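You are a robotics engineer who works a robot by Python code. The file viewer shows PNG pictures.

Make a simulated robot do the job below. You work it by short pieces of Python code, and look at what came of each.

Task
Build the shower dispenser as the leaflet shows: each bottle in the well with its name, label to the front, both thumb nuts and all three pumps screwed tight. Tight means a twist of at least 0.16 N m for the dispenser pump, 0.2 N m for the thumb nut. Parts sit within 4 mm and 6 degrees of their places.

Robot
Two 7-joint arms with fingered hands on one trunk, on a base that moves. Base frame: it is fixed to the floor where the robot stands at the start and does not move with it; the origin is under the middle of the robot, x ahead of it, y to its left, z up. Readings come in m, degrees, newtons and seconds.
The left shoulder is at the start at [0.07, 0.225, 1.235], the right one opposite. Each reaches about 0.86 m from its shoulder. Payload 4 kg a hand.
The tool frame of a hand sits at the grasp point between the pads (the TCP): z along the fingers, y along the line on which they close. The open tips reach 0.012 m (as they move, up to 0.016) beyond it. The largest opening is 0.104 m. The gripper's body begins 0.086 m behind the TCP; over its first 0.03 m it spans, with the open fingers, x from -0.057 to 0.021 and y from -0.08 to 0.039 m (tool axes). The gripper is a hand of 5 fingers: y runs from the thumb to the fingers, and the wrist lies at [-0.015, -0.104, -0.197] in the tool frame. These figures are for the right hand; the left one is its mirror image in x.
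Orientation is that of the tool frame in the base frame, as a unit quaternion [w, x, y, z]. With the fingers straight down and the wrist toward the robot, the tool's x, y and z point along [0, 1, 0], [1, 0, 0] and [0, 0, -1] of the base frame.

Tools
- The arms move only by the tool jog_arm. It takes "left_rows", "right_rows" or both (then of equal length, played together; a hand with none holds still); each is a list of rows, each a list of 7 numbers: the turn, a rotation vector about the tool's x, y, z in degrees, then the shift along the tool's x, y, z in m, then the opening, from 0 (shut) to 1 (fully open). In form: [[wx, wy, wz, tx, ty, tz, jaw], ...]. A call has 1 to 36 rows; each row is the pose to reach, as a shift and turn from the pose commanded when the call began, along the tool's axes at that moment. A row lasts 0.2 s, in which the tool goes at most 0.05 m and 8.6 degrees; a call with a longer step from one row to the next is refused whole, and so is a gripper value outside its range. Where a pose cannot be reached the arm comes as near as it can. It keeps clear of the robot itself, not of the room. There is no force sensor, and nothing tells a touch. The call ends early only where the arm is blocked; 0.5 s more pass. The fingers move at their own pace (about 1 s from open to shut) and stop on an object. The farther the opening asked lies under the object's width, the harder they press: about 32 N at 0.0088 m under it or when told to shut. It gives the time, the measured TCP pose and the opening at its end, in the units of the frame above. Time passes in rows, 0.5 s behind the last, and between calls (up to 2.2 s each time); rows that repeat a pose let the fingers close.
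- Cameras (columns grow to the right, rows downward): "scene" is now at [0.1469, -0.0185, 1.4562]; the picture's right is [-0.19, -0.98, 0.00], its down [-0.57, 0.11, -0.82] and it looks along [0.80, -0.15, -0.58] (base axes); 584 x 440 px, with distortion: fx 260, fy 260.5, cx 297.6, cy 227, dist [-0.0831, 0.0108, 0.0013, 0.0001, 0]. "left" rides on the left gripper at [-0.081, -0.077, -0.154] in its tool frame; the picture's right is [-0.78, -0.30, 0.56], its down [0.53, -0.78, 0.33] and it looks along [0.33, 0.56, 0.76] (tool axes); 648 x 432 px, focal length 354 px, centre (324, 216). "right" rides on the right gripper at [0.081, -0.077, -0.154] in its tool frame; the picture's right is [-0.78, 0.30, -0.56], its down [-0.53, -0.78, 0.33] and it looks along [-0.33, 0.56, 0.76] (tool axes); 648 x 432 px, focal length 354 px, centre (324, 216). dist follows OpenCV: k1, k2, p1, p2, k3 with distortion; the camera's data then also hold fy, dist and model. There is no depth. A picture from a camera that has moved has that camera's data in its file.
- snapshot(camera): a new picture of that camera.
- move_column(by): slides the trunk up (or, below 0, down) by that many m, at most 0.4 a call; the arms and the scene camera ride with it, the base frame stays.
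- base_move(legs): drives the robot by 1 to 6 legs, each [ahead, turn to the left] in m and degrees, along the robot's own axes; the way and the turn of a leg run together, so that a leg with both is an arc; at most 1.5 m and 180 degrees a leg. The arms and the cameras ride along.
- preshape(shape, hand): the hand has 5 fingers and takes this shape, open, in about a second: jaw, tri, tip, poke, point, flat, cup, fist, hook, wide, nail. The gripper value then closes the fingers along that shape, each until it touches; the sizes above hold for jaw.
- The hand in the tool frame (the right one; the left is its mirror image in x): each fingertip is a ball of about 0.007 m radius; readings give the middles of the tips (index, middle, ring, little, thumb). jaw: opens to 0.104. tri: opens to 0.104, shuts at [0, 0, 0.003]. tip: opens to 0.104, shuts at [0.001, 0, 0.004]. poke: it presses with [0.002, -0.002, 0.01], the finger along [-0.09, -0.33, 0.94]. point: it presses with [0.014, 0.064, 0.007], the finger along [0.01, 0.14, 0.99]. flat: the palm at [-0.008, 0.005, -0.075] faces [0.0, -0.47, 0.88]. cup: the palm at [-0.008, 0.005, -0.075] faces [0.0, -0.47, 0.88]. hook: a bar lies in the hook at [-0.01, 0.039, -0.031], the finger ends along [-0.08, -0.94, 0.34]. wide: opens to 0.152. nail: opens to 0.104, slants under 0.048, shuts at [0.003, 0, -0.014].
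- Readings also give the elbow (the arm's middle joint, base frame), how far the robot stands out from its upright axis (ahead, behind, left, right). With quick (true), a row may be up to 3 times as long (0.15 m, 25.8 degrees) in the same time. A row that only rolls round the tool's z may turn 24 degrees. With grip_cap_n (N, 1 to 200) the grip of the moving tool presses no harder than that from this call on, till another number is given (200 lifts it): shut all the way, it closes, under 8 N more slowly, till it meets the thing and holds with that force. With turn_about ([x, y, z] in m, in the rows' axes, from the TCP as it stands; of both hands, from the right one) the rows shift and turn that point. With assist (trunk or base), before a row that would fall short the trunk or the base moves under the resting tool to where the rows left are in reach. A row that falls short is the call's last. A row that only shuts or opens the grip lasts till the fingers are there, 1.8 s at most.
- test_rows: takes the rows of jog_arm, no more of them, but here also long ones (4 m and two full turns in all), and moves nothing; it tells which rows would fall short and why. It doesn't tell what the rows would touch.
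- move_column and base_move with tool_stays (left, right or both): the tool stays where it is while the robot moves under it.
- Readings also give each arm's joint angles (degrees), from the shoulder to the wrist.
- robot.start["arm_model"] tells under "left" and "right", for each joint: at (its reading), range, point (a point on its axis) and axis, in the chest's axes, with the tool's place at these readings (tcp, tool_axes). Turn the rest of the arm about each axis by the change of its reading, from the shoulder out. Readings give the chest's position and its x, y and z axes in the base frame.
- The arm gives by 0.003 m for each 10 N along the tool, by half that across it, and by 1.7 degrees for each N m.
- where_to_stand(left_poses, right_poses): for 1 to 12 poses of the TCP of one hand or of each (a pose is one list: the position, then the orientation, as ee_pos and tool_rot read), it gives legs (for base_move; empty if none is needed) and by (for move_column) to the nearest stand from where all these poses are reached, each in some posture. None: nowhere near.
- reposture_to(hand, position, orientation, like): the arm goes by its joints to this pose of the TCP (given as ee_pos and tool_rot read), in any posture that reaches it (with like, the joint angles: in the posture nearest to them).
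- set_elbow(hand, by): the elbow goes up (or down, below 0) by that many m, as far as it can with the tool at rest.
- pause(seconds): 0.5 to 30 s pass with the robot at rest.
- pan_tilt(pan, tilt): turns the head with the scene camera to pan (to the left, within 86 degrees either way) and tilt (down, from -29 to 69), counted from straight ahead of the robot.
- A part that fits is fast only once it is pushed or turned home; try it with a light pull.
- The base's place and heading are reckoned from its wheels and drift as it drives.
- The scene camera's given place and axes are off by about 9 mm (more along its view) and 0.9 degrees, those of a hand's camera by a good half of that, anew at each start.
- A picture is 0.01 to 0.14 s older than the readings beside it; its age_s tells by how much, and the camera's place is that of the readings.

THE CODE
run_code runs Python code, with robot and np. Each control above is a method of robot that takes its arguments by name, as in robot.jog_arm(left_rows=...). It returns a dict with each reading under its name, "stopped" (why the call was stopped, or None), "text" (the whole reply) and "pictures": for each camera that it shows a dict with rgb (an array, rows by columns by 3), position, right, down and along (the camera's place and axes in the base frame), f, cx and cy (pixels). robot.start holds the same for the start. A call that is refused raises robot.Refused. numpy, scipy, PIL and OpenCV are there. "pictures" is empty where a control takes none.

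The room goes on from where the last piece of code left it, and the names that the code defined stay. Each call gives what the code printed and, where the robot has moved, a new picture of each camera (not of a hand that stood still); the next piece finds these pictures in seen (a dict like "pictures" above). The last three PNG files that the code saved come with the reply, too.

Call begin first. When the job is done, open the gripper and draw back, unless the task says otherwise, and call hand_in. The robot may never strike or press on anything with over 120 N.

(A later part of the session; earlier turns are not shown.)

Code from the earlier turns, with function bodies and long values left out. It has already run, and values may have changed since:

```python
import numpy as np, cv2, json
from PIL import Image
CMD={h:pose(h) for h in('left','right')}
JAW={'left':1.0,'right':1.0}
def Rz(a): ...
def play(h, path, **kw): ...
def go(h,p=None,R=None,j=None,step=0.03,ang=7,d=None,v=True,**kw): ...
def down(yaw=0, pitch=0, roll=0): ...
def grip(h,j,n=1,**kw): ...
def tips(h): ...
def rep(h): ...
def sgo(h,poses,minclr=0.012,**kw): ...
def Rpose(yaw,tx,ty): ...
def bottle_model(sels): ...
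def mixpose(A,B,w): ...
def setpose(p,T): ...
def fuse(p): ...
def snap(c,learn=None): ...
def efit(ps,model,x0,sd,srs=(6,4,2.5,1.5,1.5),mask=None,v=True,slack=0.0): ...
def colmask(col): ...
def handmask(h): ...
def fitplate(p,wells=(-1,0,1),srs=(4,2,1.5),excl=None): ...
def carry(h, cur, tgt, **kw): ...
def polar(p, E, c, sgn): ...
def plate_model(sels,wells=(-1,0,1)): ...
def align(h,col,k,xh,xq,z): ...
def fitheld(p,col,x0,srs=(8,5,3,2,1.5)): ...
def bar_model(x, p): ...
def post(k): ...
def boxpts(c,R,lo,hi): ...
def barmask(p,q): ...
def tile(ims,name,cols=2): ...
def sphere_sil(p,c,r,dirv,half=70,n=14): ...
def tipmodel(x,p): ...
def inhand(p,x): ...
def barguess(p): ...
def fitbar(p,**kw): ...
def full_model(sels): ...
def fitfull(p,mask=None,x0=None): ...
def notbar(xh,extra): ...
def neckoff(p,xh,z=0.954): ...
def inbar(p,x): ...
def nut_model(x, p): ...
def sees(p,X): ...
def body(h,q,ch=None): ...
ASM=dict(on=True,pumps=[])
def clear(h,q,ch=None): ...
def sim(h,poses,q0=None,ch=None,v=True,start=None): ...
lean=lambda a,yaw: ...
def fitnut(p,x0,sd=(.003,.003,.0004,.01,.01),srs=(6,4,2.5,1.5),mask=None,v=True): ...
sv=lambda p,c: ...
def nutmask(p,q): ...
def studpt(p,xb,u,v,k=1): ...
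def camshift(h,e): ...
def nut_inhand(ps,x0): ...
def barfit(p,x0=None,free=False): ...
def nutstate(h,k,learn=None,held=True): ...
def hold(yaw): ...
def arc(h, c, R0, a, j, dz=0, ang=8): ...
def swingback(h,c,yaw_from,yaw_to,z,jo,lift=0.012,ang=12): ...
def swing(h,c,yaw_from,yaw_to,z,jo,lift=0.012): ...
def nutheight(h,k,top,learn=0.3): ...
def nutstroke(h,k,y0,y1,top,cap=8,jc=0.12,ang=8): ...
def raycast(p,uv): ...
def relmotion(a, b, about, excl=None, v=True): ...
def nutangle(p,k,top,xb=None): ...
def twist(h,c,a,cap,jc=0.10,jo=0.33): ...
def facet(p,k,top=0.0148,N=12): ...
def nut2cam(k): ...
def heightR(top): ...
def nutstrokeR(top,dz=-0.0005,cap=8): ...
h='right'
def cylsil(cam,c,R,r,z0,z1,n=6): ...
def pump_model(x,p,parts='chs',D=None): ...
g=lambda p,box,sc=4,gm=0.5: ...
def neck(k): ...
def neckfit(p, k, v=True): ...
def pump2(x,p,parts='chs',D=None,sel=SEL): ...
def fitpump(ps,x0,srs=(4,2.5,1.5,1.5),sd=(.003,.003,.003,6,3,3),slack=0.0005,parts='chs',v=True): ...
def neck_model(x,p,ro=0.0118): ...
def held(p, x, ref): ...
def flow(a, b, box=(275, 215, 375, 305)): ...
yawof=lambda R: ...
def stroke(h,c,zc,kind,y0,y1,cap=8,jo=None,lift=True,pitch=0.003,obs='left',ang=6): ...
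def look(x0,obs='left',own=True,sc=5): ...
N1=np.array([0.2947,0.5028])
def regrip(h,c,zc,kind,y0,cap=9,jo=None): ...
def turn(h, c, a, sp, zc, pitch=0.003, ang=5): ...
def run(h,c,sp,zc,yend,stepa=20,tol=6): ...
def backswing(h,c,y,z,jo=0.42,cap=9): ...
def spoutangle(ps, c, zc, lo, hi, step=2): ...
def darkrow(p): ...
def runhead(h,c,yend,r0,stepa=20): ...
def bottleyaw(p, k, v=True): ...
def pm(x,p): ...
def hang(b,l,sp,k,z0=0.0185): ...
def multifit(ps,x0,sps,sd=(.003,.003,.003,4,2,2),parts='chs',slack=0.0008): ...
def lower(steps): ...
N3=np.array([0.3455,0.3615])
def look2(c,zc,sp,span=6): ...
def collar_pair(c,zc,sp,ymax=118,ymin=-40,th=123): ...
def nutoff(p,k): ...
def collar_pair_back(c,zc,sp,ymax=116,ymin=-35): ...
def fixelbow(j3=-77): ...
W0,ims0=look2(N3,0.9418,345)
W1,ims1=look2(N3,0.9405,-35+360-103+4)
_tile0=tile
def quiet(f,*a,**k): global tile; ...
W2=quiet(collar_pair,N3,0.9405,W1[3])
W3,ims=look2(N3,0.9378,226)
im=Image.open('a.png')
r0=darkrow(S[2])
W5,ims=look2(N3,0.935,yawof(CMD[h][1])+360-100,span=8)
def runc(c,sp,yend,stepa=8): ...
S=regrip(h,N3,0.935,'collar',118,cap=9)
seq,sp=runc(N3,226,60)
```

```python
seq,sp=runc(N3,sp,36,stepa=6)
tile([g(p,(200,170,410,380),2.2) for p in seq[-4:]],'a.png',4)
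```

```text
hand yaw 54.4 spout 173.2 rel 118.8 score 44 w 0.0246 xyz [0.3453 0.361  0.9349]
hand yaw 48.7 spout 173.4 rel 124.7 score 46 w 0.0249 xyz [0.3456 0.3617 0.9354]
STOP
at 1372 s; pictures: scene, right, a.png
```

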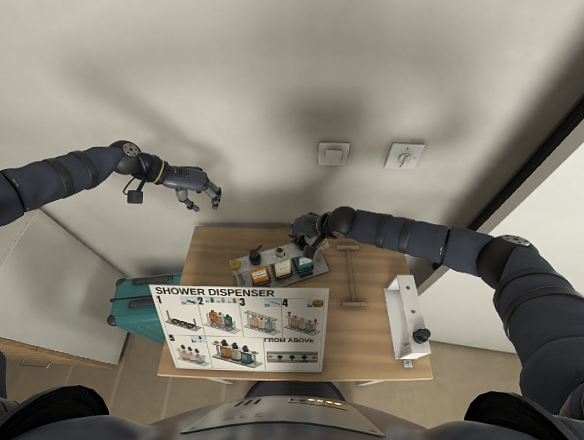

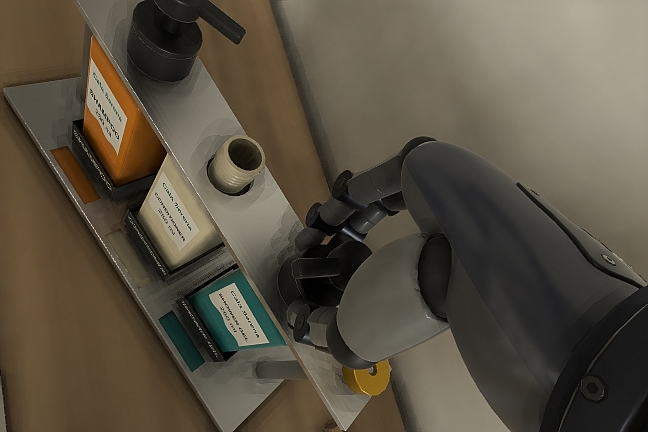

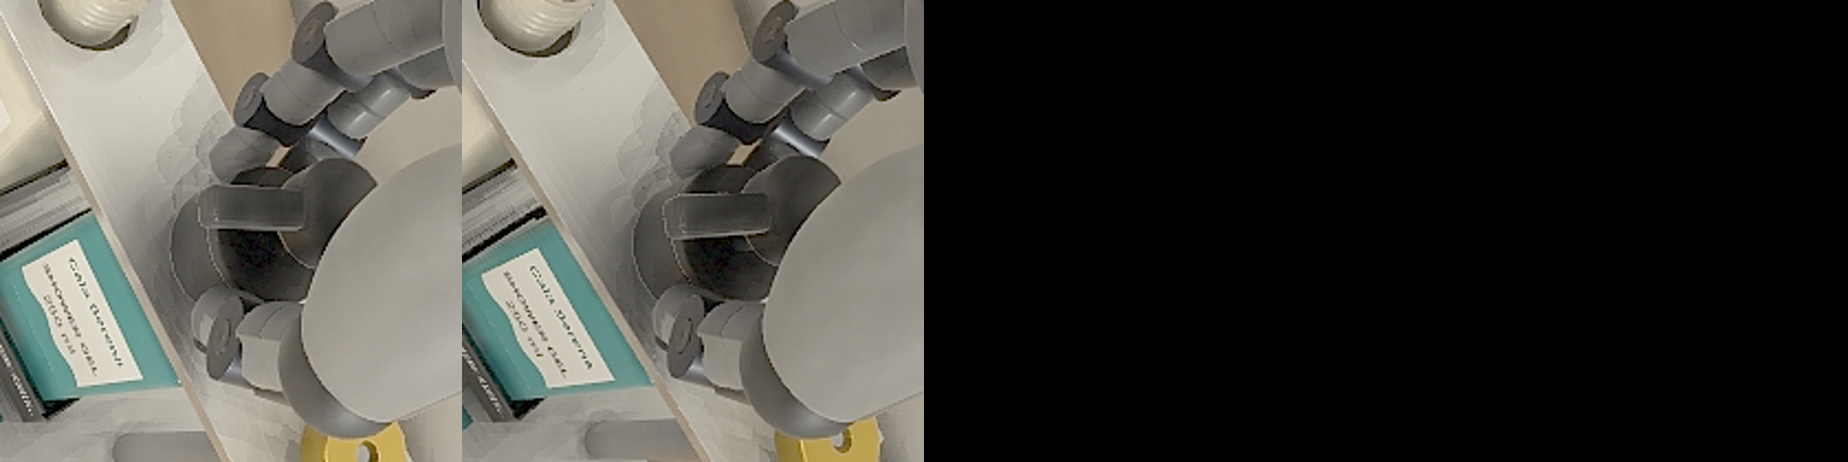

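```python
grip(h,0.44,n=2); go(h,d=[0,0,0.075],step=0.015,v=False)
ASM['pumps']=[-1]
sgo('left',[([0.36,0.70,1.08],down(-75,5))],v=False); snap('left',learn=0.5)
sgo(h,[(np.r_[N1,1.03],down(20))],v=False); fixelbow(-76)
S=stroke(h,N1,0.9345,'head',60,124,cap=18)
go(h,R=down(95),v=False)
U1,ims=look2(N1,0.935,25,span=7)
tile([g(S[2],(220,170,410,360),2.4),g(S[3],(220,170,410,360),2.4)]+ims,'a.png',4)
```

```text
right p [0.2937 0.5027 1.0316] err mm [0. 0. 0.] deg [0. 0. 0.] w 0.0471 J [ 46.   5. -76.  91.  14. -78.  59.] elb [0.12 0.15 1.2 ] clr [ 85. 166. 256.  95.]
head w 0.0174 0.016 moved mm [0.36 0.54 1.35] deg [-0.053 -0.196  0.399] n 149 med 0.22
right p [0.2952 0.502  1.0075] err mm [ 0.1 -0.2 -2. ] deg [ 0.4 -0.3 -0.2] w 0.0384 J [ 61.  -1. -82.  52. 100. -68. -81.] elb [0.18 0.19 1.27] clr [ 90. 114. 263.  75.]
fit [ 0.2945  0.5026  0.9343 25.4255 -0.3903 -0.1189] score 131 offs [ 0.3 -0.1  0.1 -0.4  0.1 -0.2]
at 1391 s; pictures: scene, right, left, a.png
```

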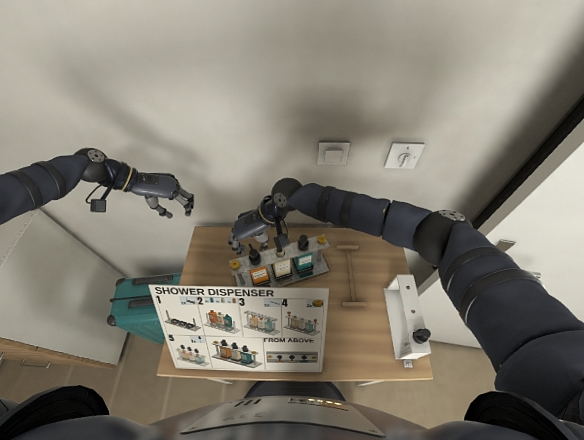

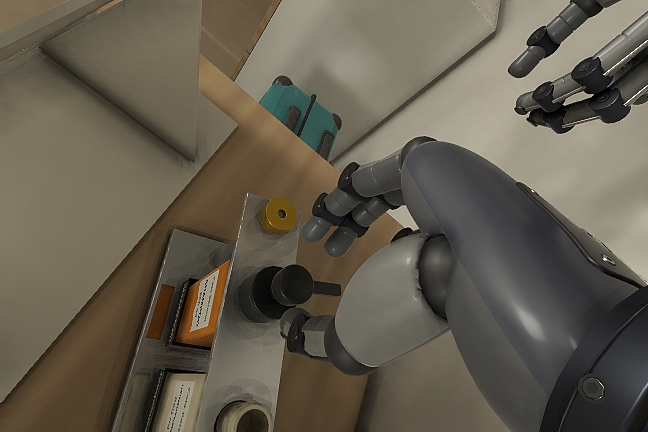

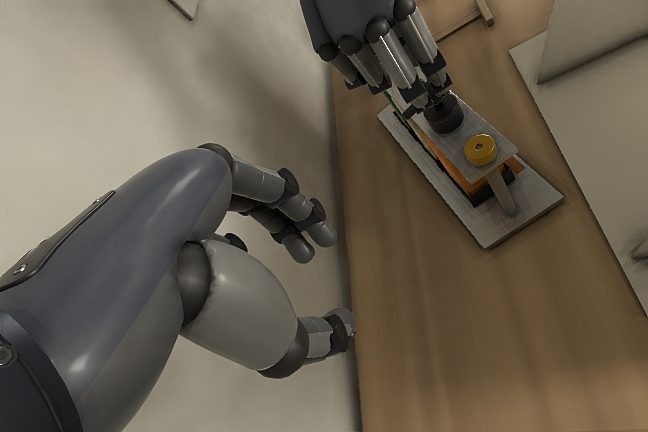

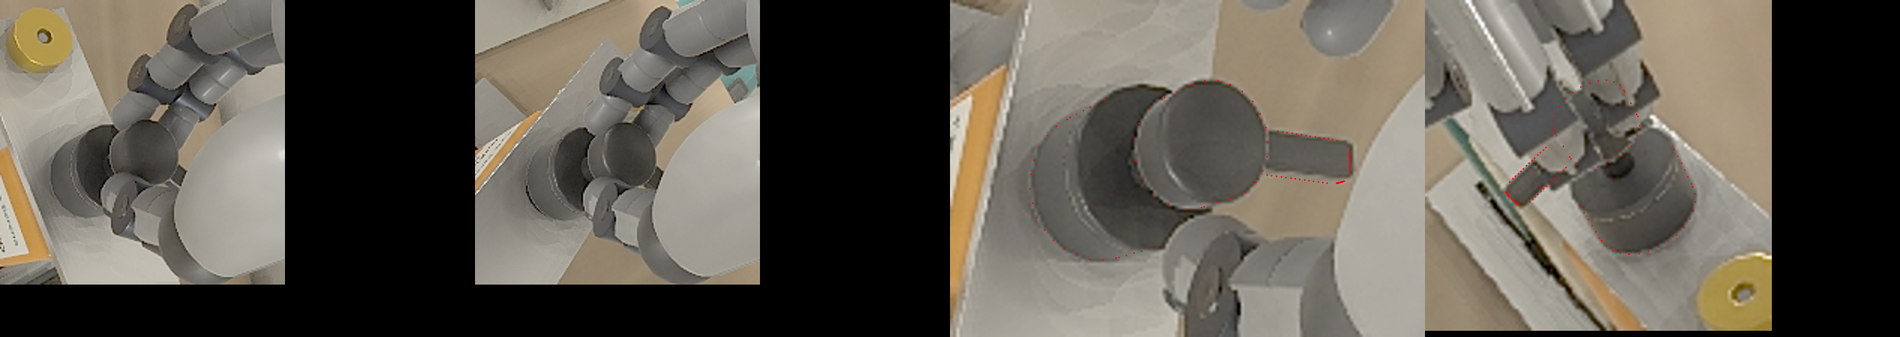

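```python
def turn_back(c,zc,sp,ymax=122,ymin=-25,j3=-76):
    sgo(h,[(np.r_[c,zc+0.085],down(50)),(np.r_[c,zc+0.085],down(10))],v=False,ang=8); fixelbow(j3)
    x,ims=collar_pair_back(c,zc,sp,ymax,ymin)
    assert abs(x[3]-(ymax+122))<14
    stroke(h,c,zc+0.0019,'head',x[3]-360+98,ymax+2,cap=8)
    go(h,R=down(95),v=False)
    x,ims2=look2(c,zc+0.003,ymax+2-99,span=7)
    assert abs(x[3]-(ymax+2-99))<12
    return x,ims[2:]+ims2
U2,ims=turn_back(N1,0.9355,U1[3])
U3,ims2=turn_back(N1,0.9385,U2[3])
tile(ims+ims2,'a.png',8)
```

```text
right p [0.2945 0.5026 1.0187] err mm [-0.2 -0.2 -1.8] deg [ 0.4  0.1 -0. ] w 0.0384 J [ 47.   3. -80.  88.  12. -82.  72.] elb [0.13 0.16 1.21] clr [ 83. 165. 262.  86.]
right p [0.2949 0.5027 0.953 ] err mm [ 0.5 -0.2 -2. ] deg [ 0.4 -0.1 -0.1] w 0.026 J [ 47. -10. -88.  66.  11. -91. 106.] elb [0.12 0.24 1.21] clr [ 37. 168. 331.  31.]
right p [0.2955 0.5015 0.9559] err mm [ 0.6 -1.  -0.9] deg [ 0.2  0.2 -0.2] w 0.022 J [ 62.  -5. -94.  42. 112. -61. -88.] elb [0.17 0.21 1.28] clr [ 97. 115. 282.  34.]
fit [  0.2961   0.5046   0.9386 246.8934  -0.9149  -0.4773] score 133 offs [ 1.2  1.  -0.3 -0.9 -0.8  0.5]
head w 0.0161 0.0148 moved mm [-0.38 -0.65 -0.35] deg [-0.13   0.012 -0.031] n 179 med 0.17
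right p [0.2962 0.5022 1.0128] err mm [ 1.1 -0.   0.4] deg [ 0.1  0.1 -0.2] w 0.0367 J [ 68.  -1. -96.  52. 114. -62. -82.] elb [0.19 0.19 1.31] clr [ 88. 114. 256.  78.]
fit [ 0.2943  0.5024  0.938  18.0053 -0.5809  0.8312] score 120 offs [ 0.4 -0.   0.1 -0.4 -0.  -0.2]
right p [0.2947 0.5031 1.0234] err mm [0. 0. 0.] deg [0. 0. 0.] w 0.0369 J [ 51.   3. -85.  88.  15. -81.  76.] elb [0.15 0.16 1.22] clr [ 83. 165. 254.  89.]
right p [0.2923 0.5008 0.9575] err mm [-2.2 -2.1 -0.5] deg [ 0.1 -0.1  0.1] w 0.0255 J [ 48. -10. -90.  67.  13. -92. 107.] elb [0.12 0.23 1.22] clr [ 38. 171. 327.  33.]
right p [0.2942 0.5009 0.9594] err mm [-0.7 -1.7 -0.5] deg [0.  0.  0.2] w 0.027 J [ 62.  -4. -95.  43. 112. -61. -88.] elb [0.17 0.21 1.28] clr [ 95. 116. 279.  36.]
fit [  0.2955   0.5043   0.9398 241.6567  -0.815    0.1782] score 135 offs [ 0.9 -0.1  0.3 -0.8  0.4 -0.4]
head w 0.0184 0.0173 moved mm [-0.24 -0.68  1.19] deg [-0.035 -0.095 -0.117] n 184 med 0.17
right p [0.2938 0.5016 1.0156] err mm [-1.3 -0.6  0.2] deg [-0.2  0.  -0.1] w 0.037 J [ 69.  -1. -96.  53. 114. -62. -81.] elb [0.19 0.19 1.31] clr [ 88. 114. 255.  80.]
fit [ 0.2946  0.5025  0.9404 20.9536 -0.4674  0.0191] score 130 offs [-0.1 -0.5 -0.   0.1  0.4 -0.2]
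at 1483 s; pictures: scene, right, a.png
```

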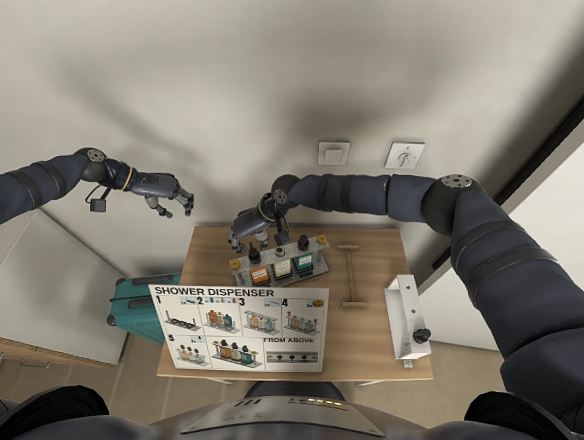

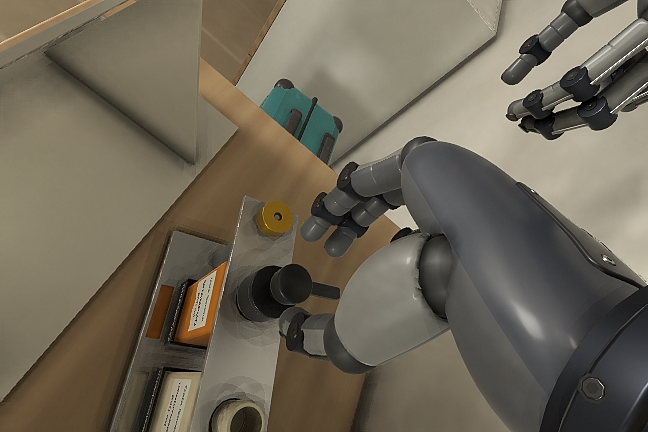

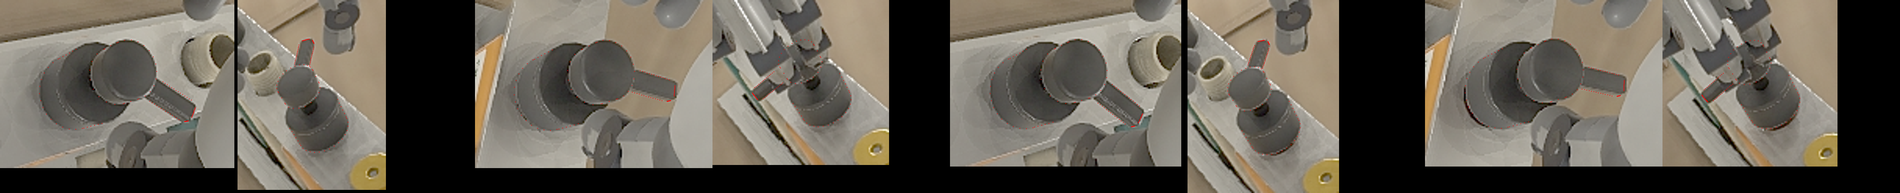

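```python
sgo(h,[(np.r_[N1,1.025],down(50)),(np.r_[N1,1.025],down(10))],v=False,ang=8); fixelbow(-76)
S=regrip(h,N1,0.9408,'collar',-25,cap=9,jo=0.56)
play(h,arc(h,N1,CMD[h][1],147,JAW[h],dz=0.0012,ang=6))
backswing(h,N1,55,0.942+0.0195,cap=11)
play(h,arc(h,N1,CMD[h][1],69,JAW[h],dz=0.0006,ang=6)); p1=snap(h)
go(h,d=[0,0,0.003],step=0.001,v=False); p2=snap(h); relmotion(p1,p2,CMD[h][0])
tile([g(p,(150,170,410,400),1.8) for p in(S[2],p1,p2)],'a.png',4); rep(h)
```

```text
right p [0.2955 0.5009 1.0253] err mm [0. 0. 0.] deg [0. 0. 0.] w 0.037 J [ 52.   3. -85.  89.  16. -81.  76.] elb [0.14 0.16 1.23] clr [ 83. 165. 252.  91.]
right p [0.2943 0.5021 0.9603] err mm [-0.1 -0.8  0. ] deg [-0.3  0.  -0.1] w 0.0263 J [ 47. -10. -88.  66.  12. -92. 106.] elb [0.12 0.24 1.21] clr [ 40. 169. 329.  35.]
moved mm [0.49 0.08 2.19] deg [-0.1   -0.119  0.553] n 181 med 0.24
right p [0.2955 0.5034 0.9645] err mm [ 0.7  0.9 -0.6] deg [0.1 0.1 0.1] w 0.0212 J [ 62.  -5. -93.  42. 111. -63. -89.] elb [0.18 0.21 1.28] clr [ 94. 113. 285.  40.]
at 1508 s; pictures: scene, right, a.png
```

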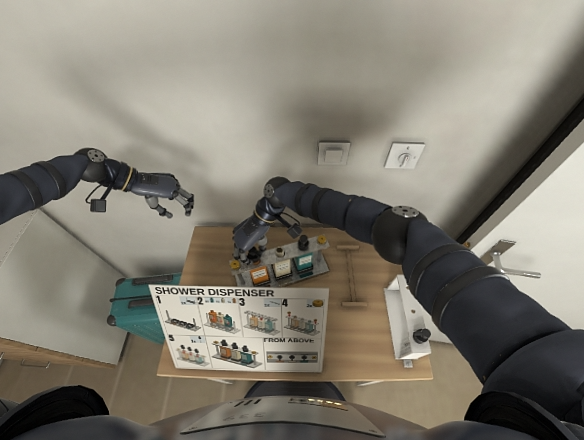

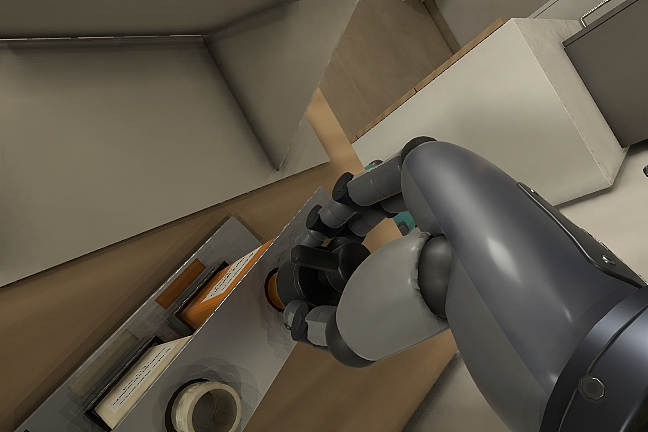

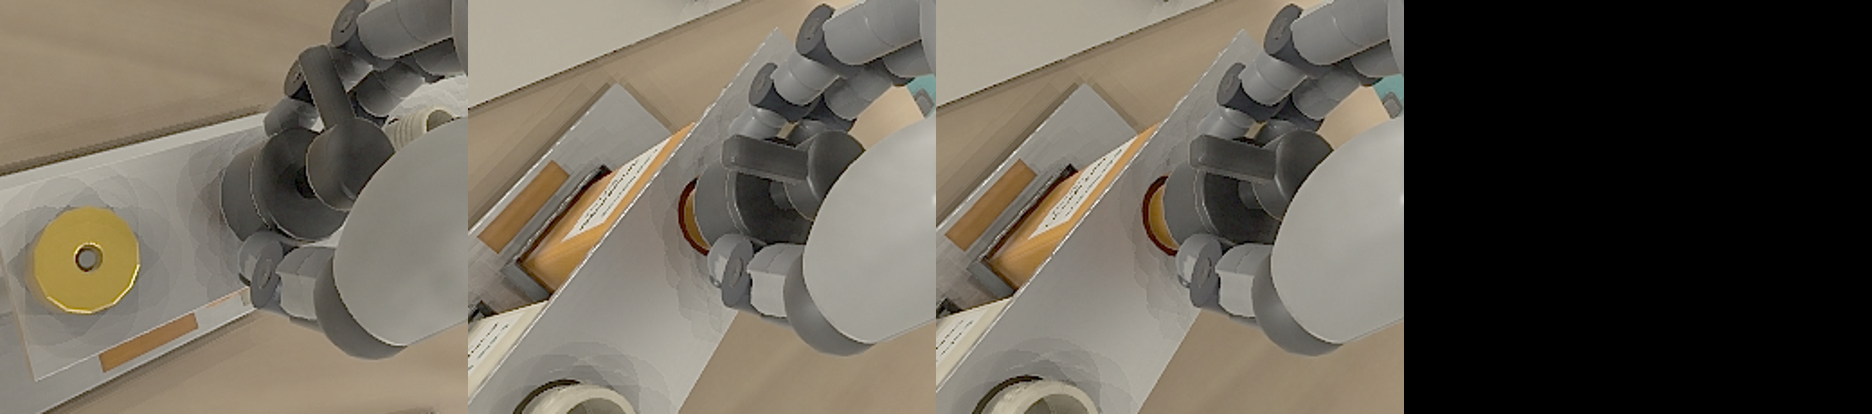

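```python
go(h,d=[0,0,0.003],step=0.001,v=False); p3=snap(h); relmotion(p2,p3,CMD[h][0])
play(h,arc(h,N1,CMD[h][1],-26-yawof(CMD[h][1]),JAW[h],ang=6)); rep(h)
b=snap(h,learn=0.3); l=snap('left')
xq,ims,off=multifit([b,l],b['T'][0]+[0,0,-0.0195],[78,82,86]); print(tips(h)[[0,1,4]].ravel())
tile(ims,'a.png',3)
```

```text
moved mm [-0.14 -0.19  4.08] deg [-0.015  0.01   0.409] n 153 med 0.23
right p [0.2955 0.5039 0.9684] err mm [1.1 1.  0.3] deg [-0.2 -0.  -0.2] w 0.0216 J [ 46. -10. -85.  67.   9. -94. 105.] elb [0.12 0.24 1.21] clr [ 46. 169. 335.  42.]
fit [ 0.2931  0.503   0.9476 81.8046  0.4039  0.0399] score 138 offs [ 0.8 -0.2  0.3 -0.9  0.2 -0.4]
[ 0.009   0.0148  0.0041 -0.009   0.0191  0.0051 -0.0001 -0.0212  0.0031]
at 1514 s; pictures: scene, right, a.png
```

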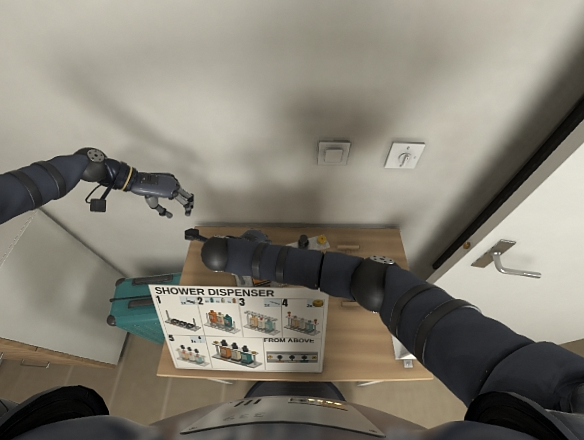

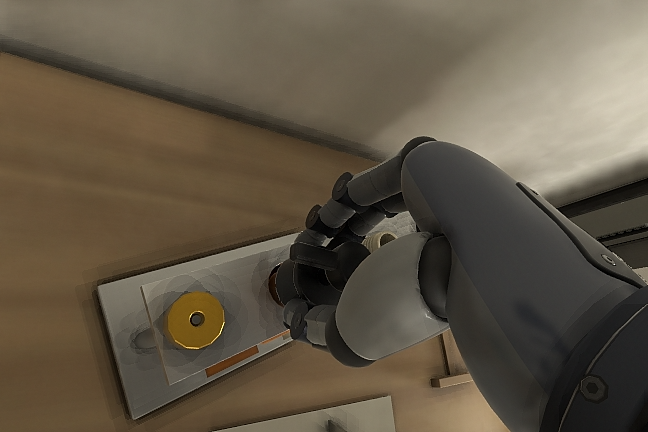

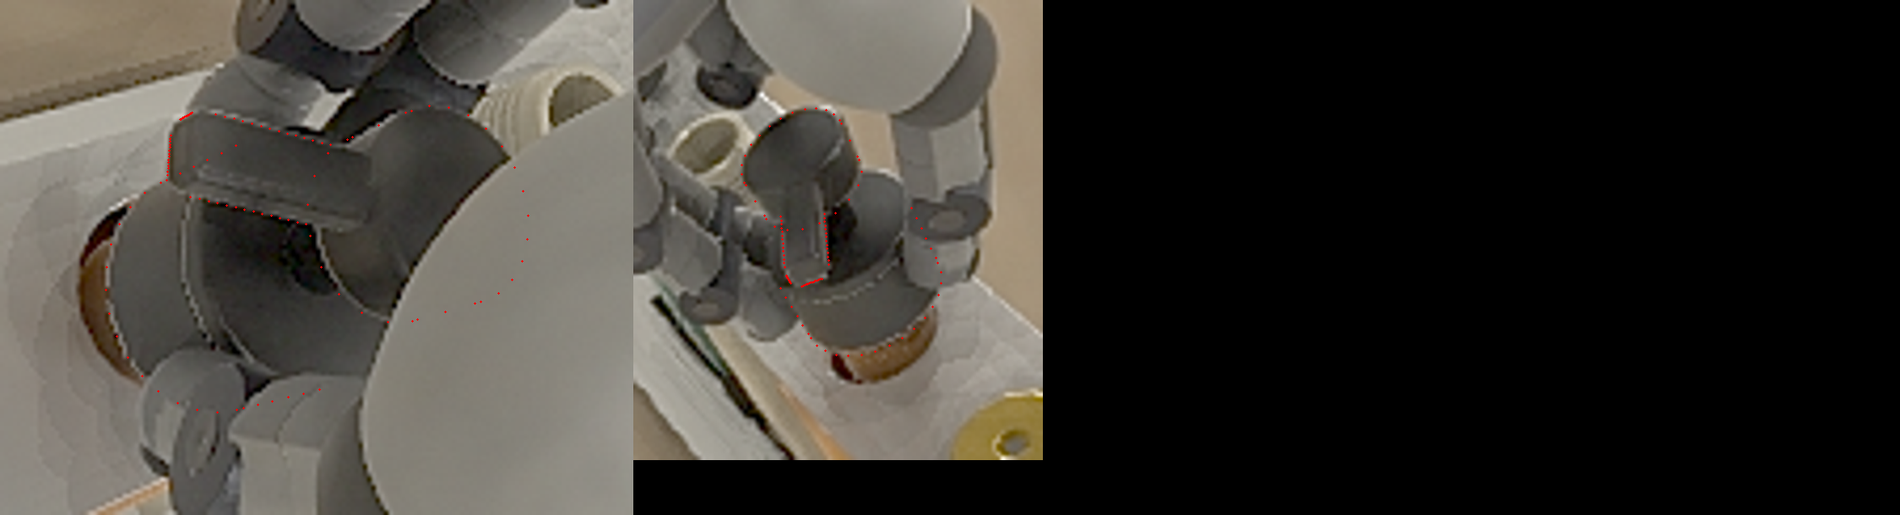

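```python
carry(h,(xq[:3],Rz(xq[3])),(np.r_[0.2945,0.5028,0.9445],Rz(79.5)),step=0.001,v=False)
b=snap(h); l=snap('left'); xq,ims,off=multifit([b,l],b['T'][0]+[0,0,-0.0205],[77,80,83])
go(h,d=[0,0,-(xq[2]-0.9406)],step=0.0001,v=False)
b2=snap(h); l2=snap('left'); relmotion(b,b2,CMD[h][0]); xq2,ims2,off=multifit([b2,l2],b2['T'][0]+[0,0,-0.0195],[77,80,83])
tile(ims+ims2,'a.png',4)
```

```text
fit [ 0.2938  0.5038  0.9448 80.1736 -0.6625  0.2336] score 138 offs [ 0.8  0.2  0.1 -0.9 -0.2 -0. ]
moved mm [ 0.82 -0.96 -3.34] deg [ 0.007 -0.092  0.026] n 164 med 0.23
fit [ 0.2946  0.5035  0.9421 79.6673 -0.2194 -0.1975] score 136 offs [ 0.5  0.   0.1 -0.6 -0.1 -0.2]
at 1524 s; pictures: scene, right, a.png
```

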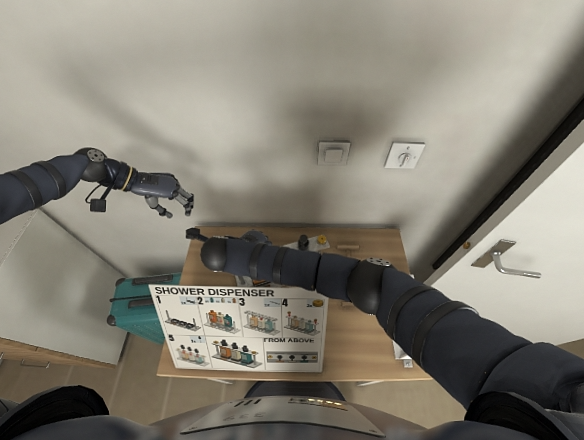

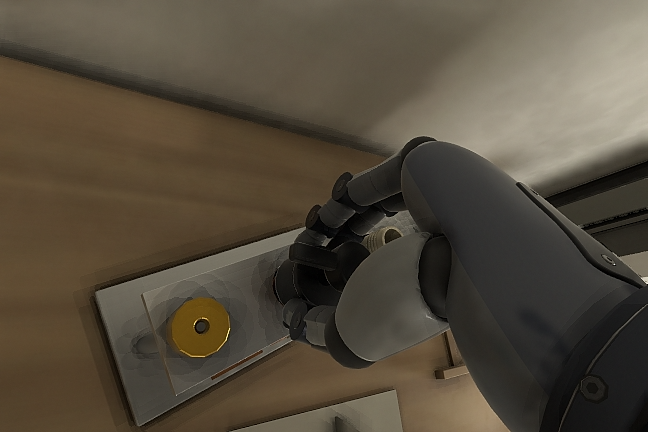

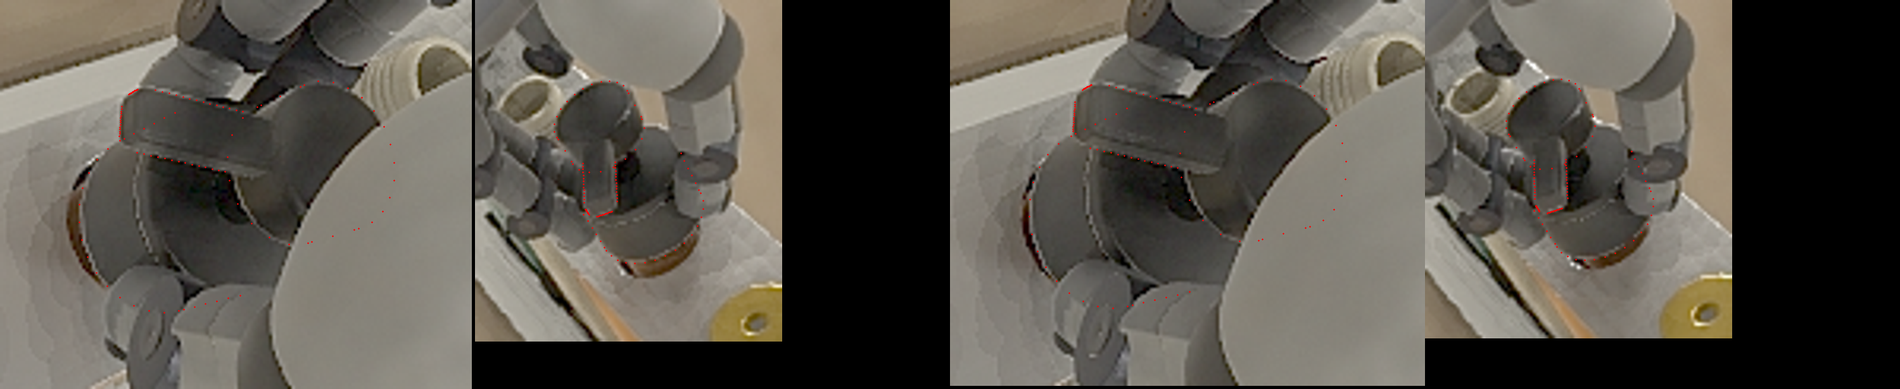

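```python
play(h,arc(h,N1,CMD[h][1],-9,JAW[h],dz=0,ang=2))
backswing(h,N1,22,0.9418+0.0187)
play(h,arc(h,N1,CMD[h][1],-49,JAW[h],dz=-0.0004,ang=5))
grip(h,0.56,n=2); go(h,d=[0,0,0.056],step=0.014,v=False)
V0,ims=look2(N1,0.9415,22)
def turn_fwd(c,zc,sp,ymax=126,ymin=-25,yh=-17,j3=-80):
    sgo(h,[(np.r_[c,zc+0.085],down(10))],v=False,ang=8); fixelbow(j3)
    y0=min(ymax,sp+103); stroke(h,c,zc,'head',y0,yh,cap=8)
    e=sp+360+(yh-y0)*0.975; x,ims=look2(c,zc-0.0012,e); assert abs(x[3]-e)<12
    x=quiet(collar_pair,c,zc-0.0014,x[3],ymax,ymin); assert abs(x[3]-(ymin+48))<12
    return x,ims
V1,ims1=turn_fwd(N1,0.9413,V0[3])
V2,ims2=turn_fwd(N1,0.9383,V1[3])
tile(ims+ims1+ims2,'a.png',6)
```

```text
fit [ 0.295   0.5035  0.9415 22.2889 -0.4317  0.3789] score 182 offs [ 0.4 -0.1  0.4 -0.3  0.2 -0.4]
right p [0.2963 0.5026 1.0273] err mm [0. 0. 0.] deg [0. 0. 0.] w 0.0595 J [ 48.   2. -81.  89.  13. -82.  72.] elb [0.14 0.17 1.21] clr [ 84. 165. 262.  94.]
head w 0.0166 0.0143 moved mm [-0.7   0.01  1.11] deg [-0.002  0.057  0.043] n 130 med 0.20
right p [0.2939 0.5038 1.0155] err mm [-0.2  0.8 -0.8] deg [-0.2 -0.1 -0.3] w 0.0368 J [ 52.  -6. -87.  79.  16. -96. 100.] elb [0.15 0.21 1.23] clr [ 79. 168. 300.  82.]
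fit [  0.2954   0.5042   0.941  246.2512  -0.6492  -0.1158] score 133 offs [ 1.   0.2  0.1 -0.9 -0.   0. ]
right p [0.2943 0.5024 0.9589] err mm [-0.6 -0.2 -0.5] deg [-0.  -0.  -0.3] w 0.0256 J [ 61.  -5. -92.  42. 110. -62. -88.] elb [0.17 0.21 1.27] clr [ 94. 116. 285.  38.]
right p [0.294  0.503  0.9575] err mm [-0.4  0.1 -0.7] deg [-0.2 -0.  -0.4] w 0.0265 J [ 45. -10. -86.  66.   8. -92. 104.] elb [0.11 0.24 1.21] clr [ 39. 170. 335.  34.]
right p [0.2948 0.5024 0.957 ] err mm [ 0.4 -0.5 -0.5] deg [-0.  -0.3 -0.4] w 0.0252 J [ 45. -10. -85.  66.   8. -92. 104.] elb [0.11 0.24 1.2 ] clr [ 39. 170. 335.  34.]
fit [ 0.2951  0.5035  0.9392 23.0186 -0.5891  0.1896] score 182 offs [ 0.8  0.2  0.5 -0.7 -0.  -0.3]
right p [0.2948 0.5021 1.0224] err mm [0. 0. 0.] deg [0. 0. 0.] w 0.057 J [ 50.   2. -83.  88.  14. -82.  74.] elb [0.14 0.16 1.22] clr [ 82. 166. 258.  89.]
head w 0.017 0.0164 moved mm [-0.81 -0.02  0.55] deg [ 0.035 -0.006  0.06 ] n 130 med 0.22
right p [0.2943 0.5038 1.0155] err mm [0.3 0.8 2.2] deg [ 0.  -0.2 -0. ] w 0.0366 J [ 51.  -6. -86.  78.  14. -96.  99.] elb [0.14 0.21 1.22] clr [ 79. 167. 301.  82.]
fit [  0.2954   0.504    0.9384 243.9796  -0.2774   0.2034] score 131 offs [ 1.   0.1  0.6 -0.9  0.1 -0.4]
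right p [0.294  0.5044 0.9558] err mm [-0.8  1.9 -0.6] deg [ 0.3  0.1 -0.2] w 0.0272 J [ 60.  -4. -92.  43. 109. -61. -86.] elb [0.17 0.2  1.27] clr [ 93. 119. 281.  35.]
right p [0.2942 0.5031 0.9551] err mm [-0.2  0.2 -0.1] deg [-0.  -0.  -0.1] w 0.0267 J [ 44. -10. -84.  66.   7. -92. 103.] elb [0.11 0.24 1.2 ] clr [ 38. 169. 337.  32.]
right p [0.2951 0.5032 0.9555] err mm [0.7 0.3 1. ] deg [-0.  -0.3 -0.1] w 0.0246 J [ 43. -10. -84.  66.   6. -92. 103.] elb [0.11 0.24 1.2 ] clr [ 36. 170. 340.  32.]
fit [ 0.2951  0.5033  0.9355 24.6661 -0.7511  0.1031] score 179 offs [ 0.4  0.1  0.5 -0.4  0.  -0.4]
at 1628 s; pictures: scene, right, a.png
```

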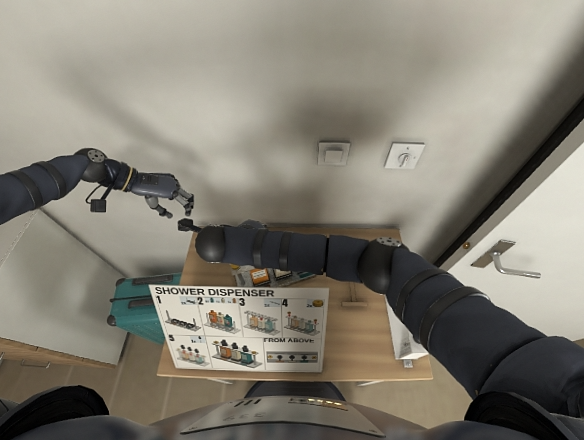

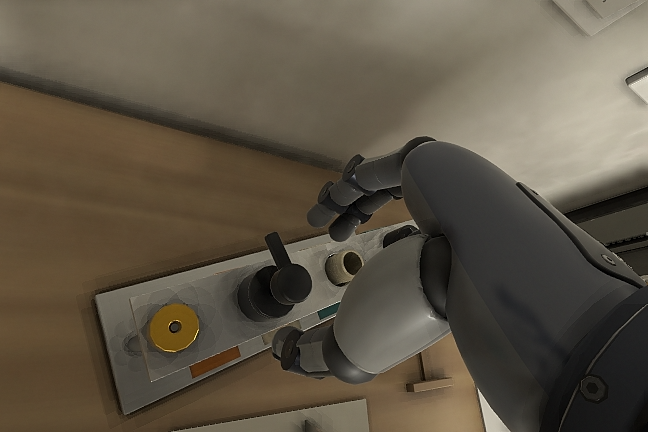

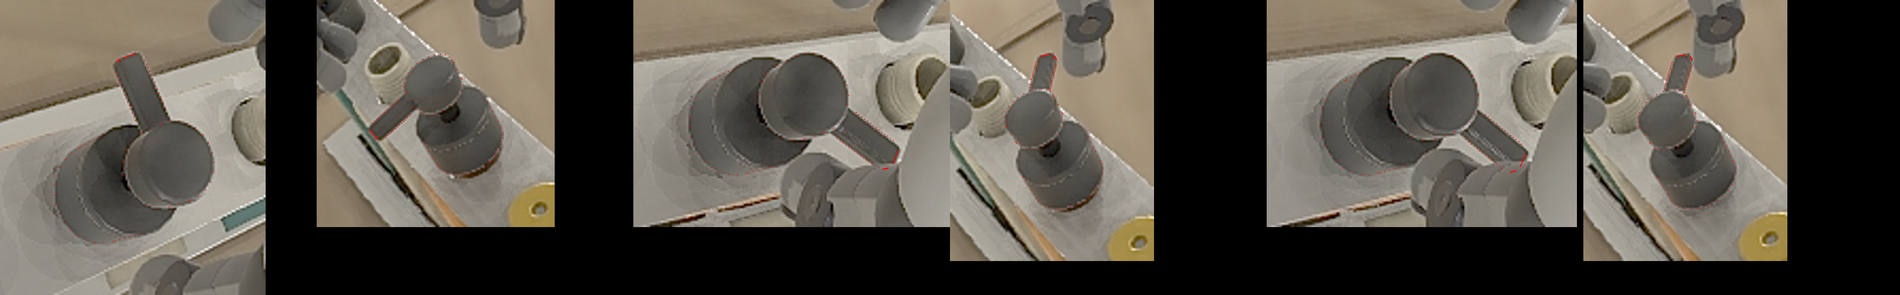

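```python
def finish(c,sp,ymax=126,yh=-17,j3=-80,ycol=126):
    sgo(h,[(np.r_[c,1.02],down(10))],v=False,ang=8); fixelbow(j3)
    y0=min(ymax,sp+104); S=regrip(h,c,0.9355,'head',y0,cap=8)
    seq=runhead(h,c,yh,darkrow(S[2])[0],stepa=15); y=yawof(CMD[h][1])
    grip(h,0.36,n=2); go(h,d=[0,0,0.034],step=0.014,v=False)
    x,ims=look2(c,0.935,sp+360+(y-y0)*0.975+(5 if y>yh+1 else 0),span=7)
    ims=[g(seq[-1],(230,190,400,360),2.7)]+ims
    if y>yh+1: return x[3],ims
    S=regrip(h,c,0.935,'collar',min(ycol,x[3]-105),cap=9)
    seq,sp=runc(c,x[3],20)
    return sp,ims+[g(seq[-1],(200,170,410,380),2.2)]
sp,ims=finish(N1,V2[3]); print(sp)
tile(ims,'a.png',4)
```

```text
right p [0.2938 0.5032 1.0207] err mm [0. 0. 0.] deg [0. 0. 0.] w 0.0576 J [ 49.   2. -82.  88.  13. -82.  74.] elb [0.13 0.17 1.22] clr [ 82. 166. 261.  87.]
right p [0.2962 0.5014 0.9837] err mm [ 1.3 -1.1 -1.2] deg [ 0.1 -0.1 -0. ] w 0.0193 J [ 61.  -4. -85.  45. 103. -68. -87.] elb [0.17 0.2  1.27] clr [ 92. 111. 279.  54.]
111 (np.int64(280), 77) 0.0187
96 (np.int64(281), 87) 0.0179
81 (np.int64(281), 82) 0.0187
66 (np.int64(283), 52) 0.0188
51 (np.int64(282), 56) 0.0187
36 (np.int64(282), 55) 0.0186
21 (np.int64(282), 61) 0.0187
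6 (np.int64(281), 73) 0.0187
-9 (np.int64(279), 87) 0.0187
-17 (np.int64(275), 87) 0.019
SLIP?
fit [  0.2951   0.504    0.9353 260.4187  -0.6372  -0.1069] score 132 offs [ 0.7  0.4  0.1 -0.6 -0.2 -0. ]
right p [0.2947 0.5016 0.9552] err mm [-0.2 -0.9  0.7] deg [ 0.1  0.1 -0.1] w 0.0285 J [ 60.  -7. -92.  37. 110. -65. -93.] elb [0.17 0.22 1.27] clr [ 96. 111. 296.  33.]
hand yaw 118.1 spout 260.4 rel 142.3 score 41 w 0.0278 xyz [0.2949 0.5029 0.9354]
STOP
260.35818845900843
at 1662 s; pictures: scene, right, a.png
```

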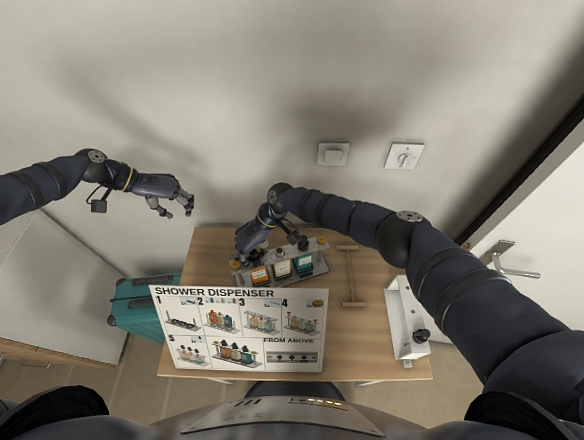

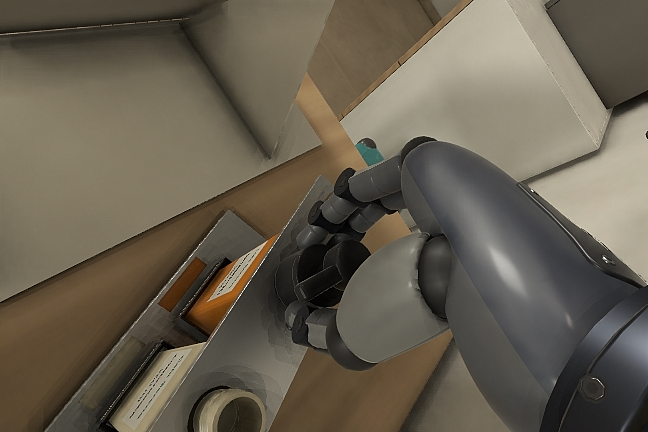

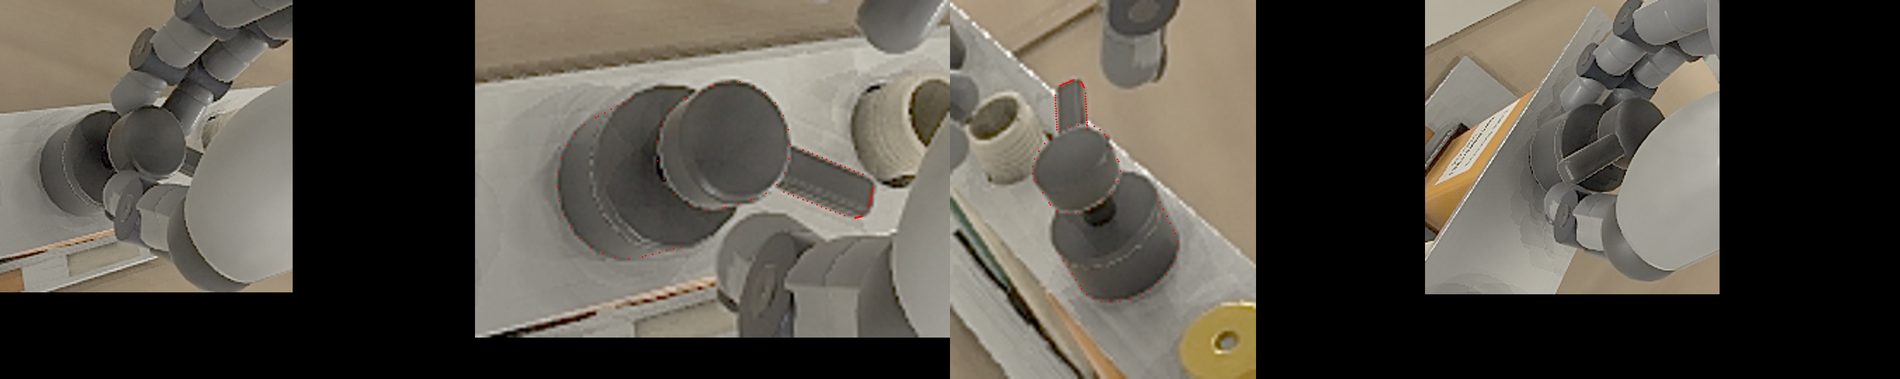

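```python
grip(h,0.46,n=2); go(h,d=[0,0,0.058],step=0.014,v=False)
sgo(h,[(np.r_[N1,1.02],down(60)),(np.r_[N1,1.02],down(10))],v=False,ang=8)
_rep=rep
def rep(h): pass
stroke(h,N1,0.9347,'head',-2,124,cap=14)
go(h,R=down(95),v=False)
U1,ims0=look2(N1,0.9355,25,span=7); assert abs(U1[3]-25)<10
U2,ims=turn_back(N1,0.9357,U1[3])
U3,ims2=turn_back(N1,0.9387,U2[3])
rep=_rep; rep(h)
tile(ims0[:1]+ims[2:3]+ims2[2:3],'a.png',6)
```

```text
head w 0.0173 0.0166 moved mm [-0.27 -0.26  0.82] deg [-0.067 -0.009 -0.1  ] n 163 med 0.16
fit [ 0.2945  0.5032  0.9353 14.8808 -0.1073  0.1493] score 119 offs [-0.2  0.2 -0.1  0.2 -0.1  0.1]
Traceback (most recent call last):
  File "code168", line 7, in <module>
    U1,ims0=look2(N1,0.9355,25,span=7); assert abs(U1[3]-25)<10
                                               ^^^^^^^^^^^^^^^^
AssertionError
at 1682 s; pictures: scene, right
```

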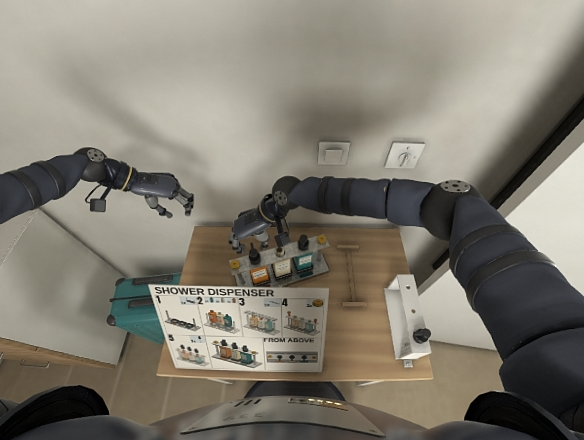

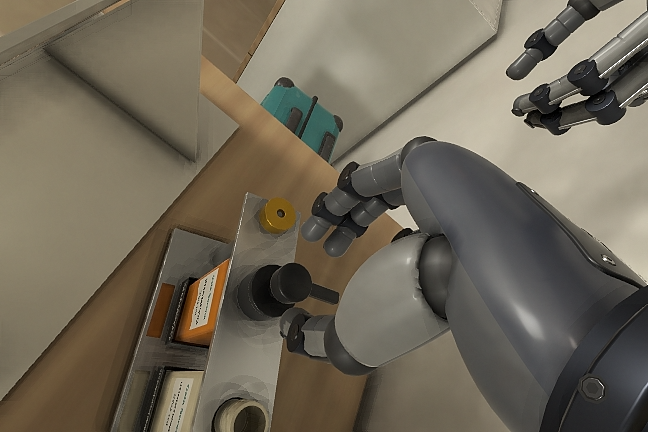

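```python
U2,ims=turn_back(N1,0.9357,U1[3],ymin=-31)
U3,ims2=turn_back(N1,0.9387,U2[3],ymin=-28)
rep=_rep; rep(h)
tile(ims[2:3]+ims2[2:3],'a.png',6)
```

```text
fit [  0.2952   0.5037   0.9383 246.5309  -0.574   -0.0676] score 135 offs [ 0.5  0.5 -0.1 -0.4 -0.4  0.2]
head w 0.0184 0.0179 moved mm [ 0.29 -0.84  1.07] deg [ 0.018 -0.061 -0.058] n 188 med 0.18
fit [ 0.2942  0.5022  0.9389 20.6709 -0.6286  0.2381] score 127 offs [-0.2 -0.2  0.1  0.1  0.1 -0.1]
fit [  0.2955   0.5049   0.9416 243.7125  -0.6109  -0.1166] score 133 offs [ 0.7  0.7 -0.2 -0.5 -0.3  0.4]
head w 0.0172 0.0169 moved mm [ 0.4  -0.62 -0.09] deg [-0.023 -0.077 -0.096] n 187 med 0.13
fit [ 0.2943  0.5027  0.9418 21.0949 -0.7296 -0.0029] score 129 offs [-0.6 -0.3 -0.1  0.5  0.3  0.1]
right p [0.2938 0.5016 1.0149] err mm [-1.3 -0.6 -0.7] deg [0.  0.2 0.2] w 0.0374 J [  72.    8. -104.   72.  103.  -39.  -42.] elb [0.19 0.13 1.32] clr [105. 160. 207.  82.]
at 1775 s; pictures: scene, right, a.png
```

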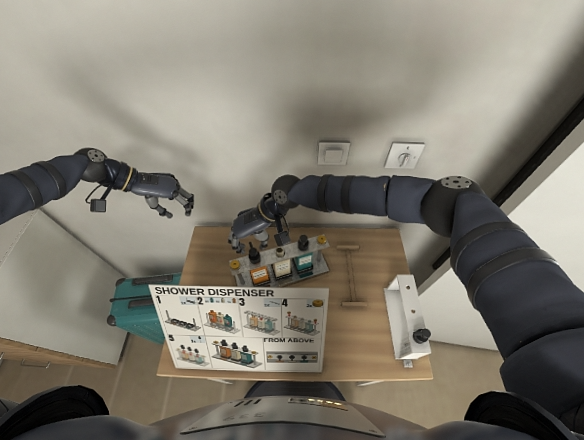

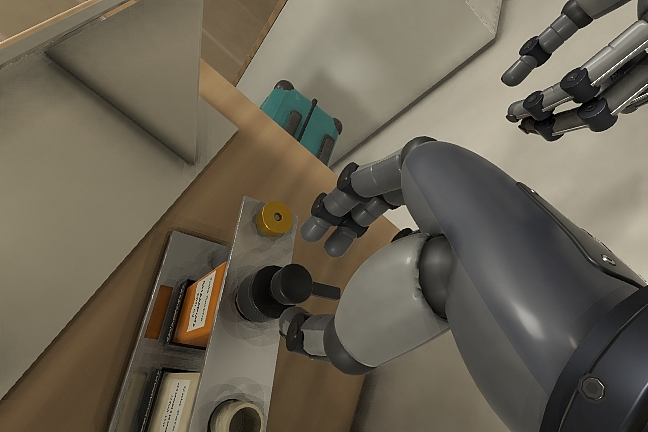

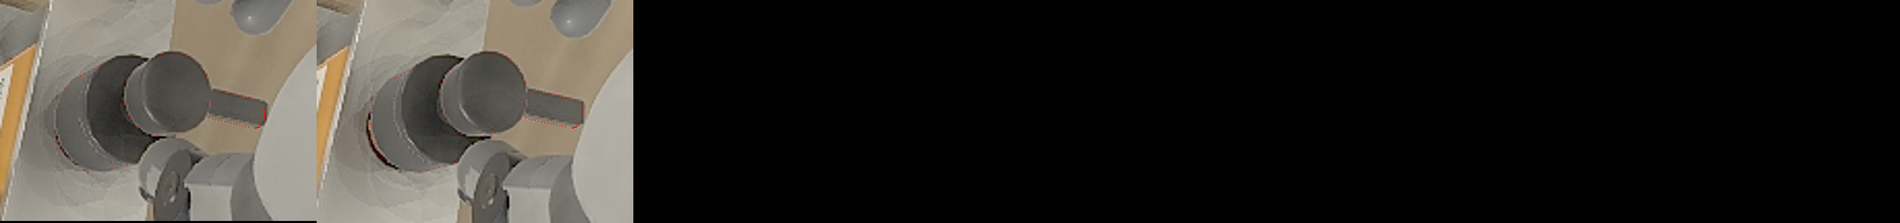

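```python
def offthread(c,sp,ymin,j3=-76):
    sgo(h,[(np.r_[c,1.025],down(50)),(np.r_[c,1.025],down(10))],v=False,ang=8); fixelbow(j3)
    S=regrip(h,c,0.9408,'collar',ymin,cap=10,jo=0.56)
    play(h,arc(h,c,CMD[h][1],125,JAW[h],dz=0.001,ang=6)); p1=snap(h)
    go(h,d=[0,0,0.003],step=0.001,v=False); p2=snap(h); m=relmotion(p1,p2,CMD[h][0]); assert m[2]>1.5
    go(h,d=[0,0,0.003],step=0.001,v=False); p3=snap(h); m=relmotion(p2,p3,CMD[h][0]); assert m[2]>1.5
    play(h,arc(h,c,CMD[h][1],-125+(19.5-sp),JAW[h],ang=6)); rep(h)
    b=snap(h,learn=0.3); l=snap('left')
    xq,ims,off=multifit([b,l],b['T'][0]+[0,0,-0.0185],[16,20,24]); print(tips(h)[[0,1,4]].ravel())
    return xq,[g(p,(150,170,410,400),1.8) for p in(p1,p3)]+ims
xq,ims=offthread(N1,U3[3],-24)
tile(ims,'a.png',4)
```

```text
right p [0.2964 0.5021 1.0241] err mm [0. 0. 0.] deg [0. 0. 0.] w 0.0374 J [ 51.   3. -84.  88.  15. -81.  75.] elb [0.14 0.16 1.22] clr [ 83. 165. 255.  90.]
right p [0.2944 0.5019 0.9611] err mm [-0.  -1.   0.8] deg [-0.2 -0.  -0.4] w 0.0255 J [ 48. -10. -90.  67.  13. -92. 106.] elb [0.13 0.23 1.22] clr [ 41. 169. 327.  37.]
moved mm [-0.49 -0.81  3.14] deg [ 0.037 -0.229  0.439] n 192 med 0.27
moved mm [-1.02 -0.33  3.52] deg [ 0.225 -0.231  0.054] n 208 med 0.32
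right p [0.294  0.5026 0.9684] err mm [-0.4 -0.3  1.1] deg [-0.4 -0.2  0.1] w 0.0251 J [ 48. -10. -89.  67.  13. -94. 107.] elb [0.13 0.24 1.22] clr [ 45. 170. 328.  41.]
fit [ 0.2942  0.5046  0.9493 21.0767 -1.0325  0.0123] score 134 offs [ 1.1  0.3  0.4 -1.1 -0.2 -0.4]
[ 0.009   0.0183  0.004  -0.0087  0.0197  0.0039  0.0001 -0.0222  0.0023]
at 1797 s; pictures: scene, right, a.png
```

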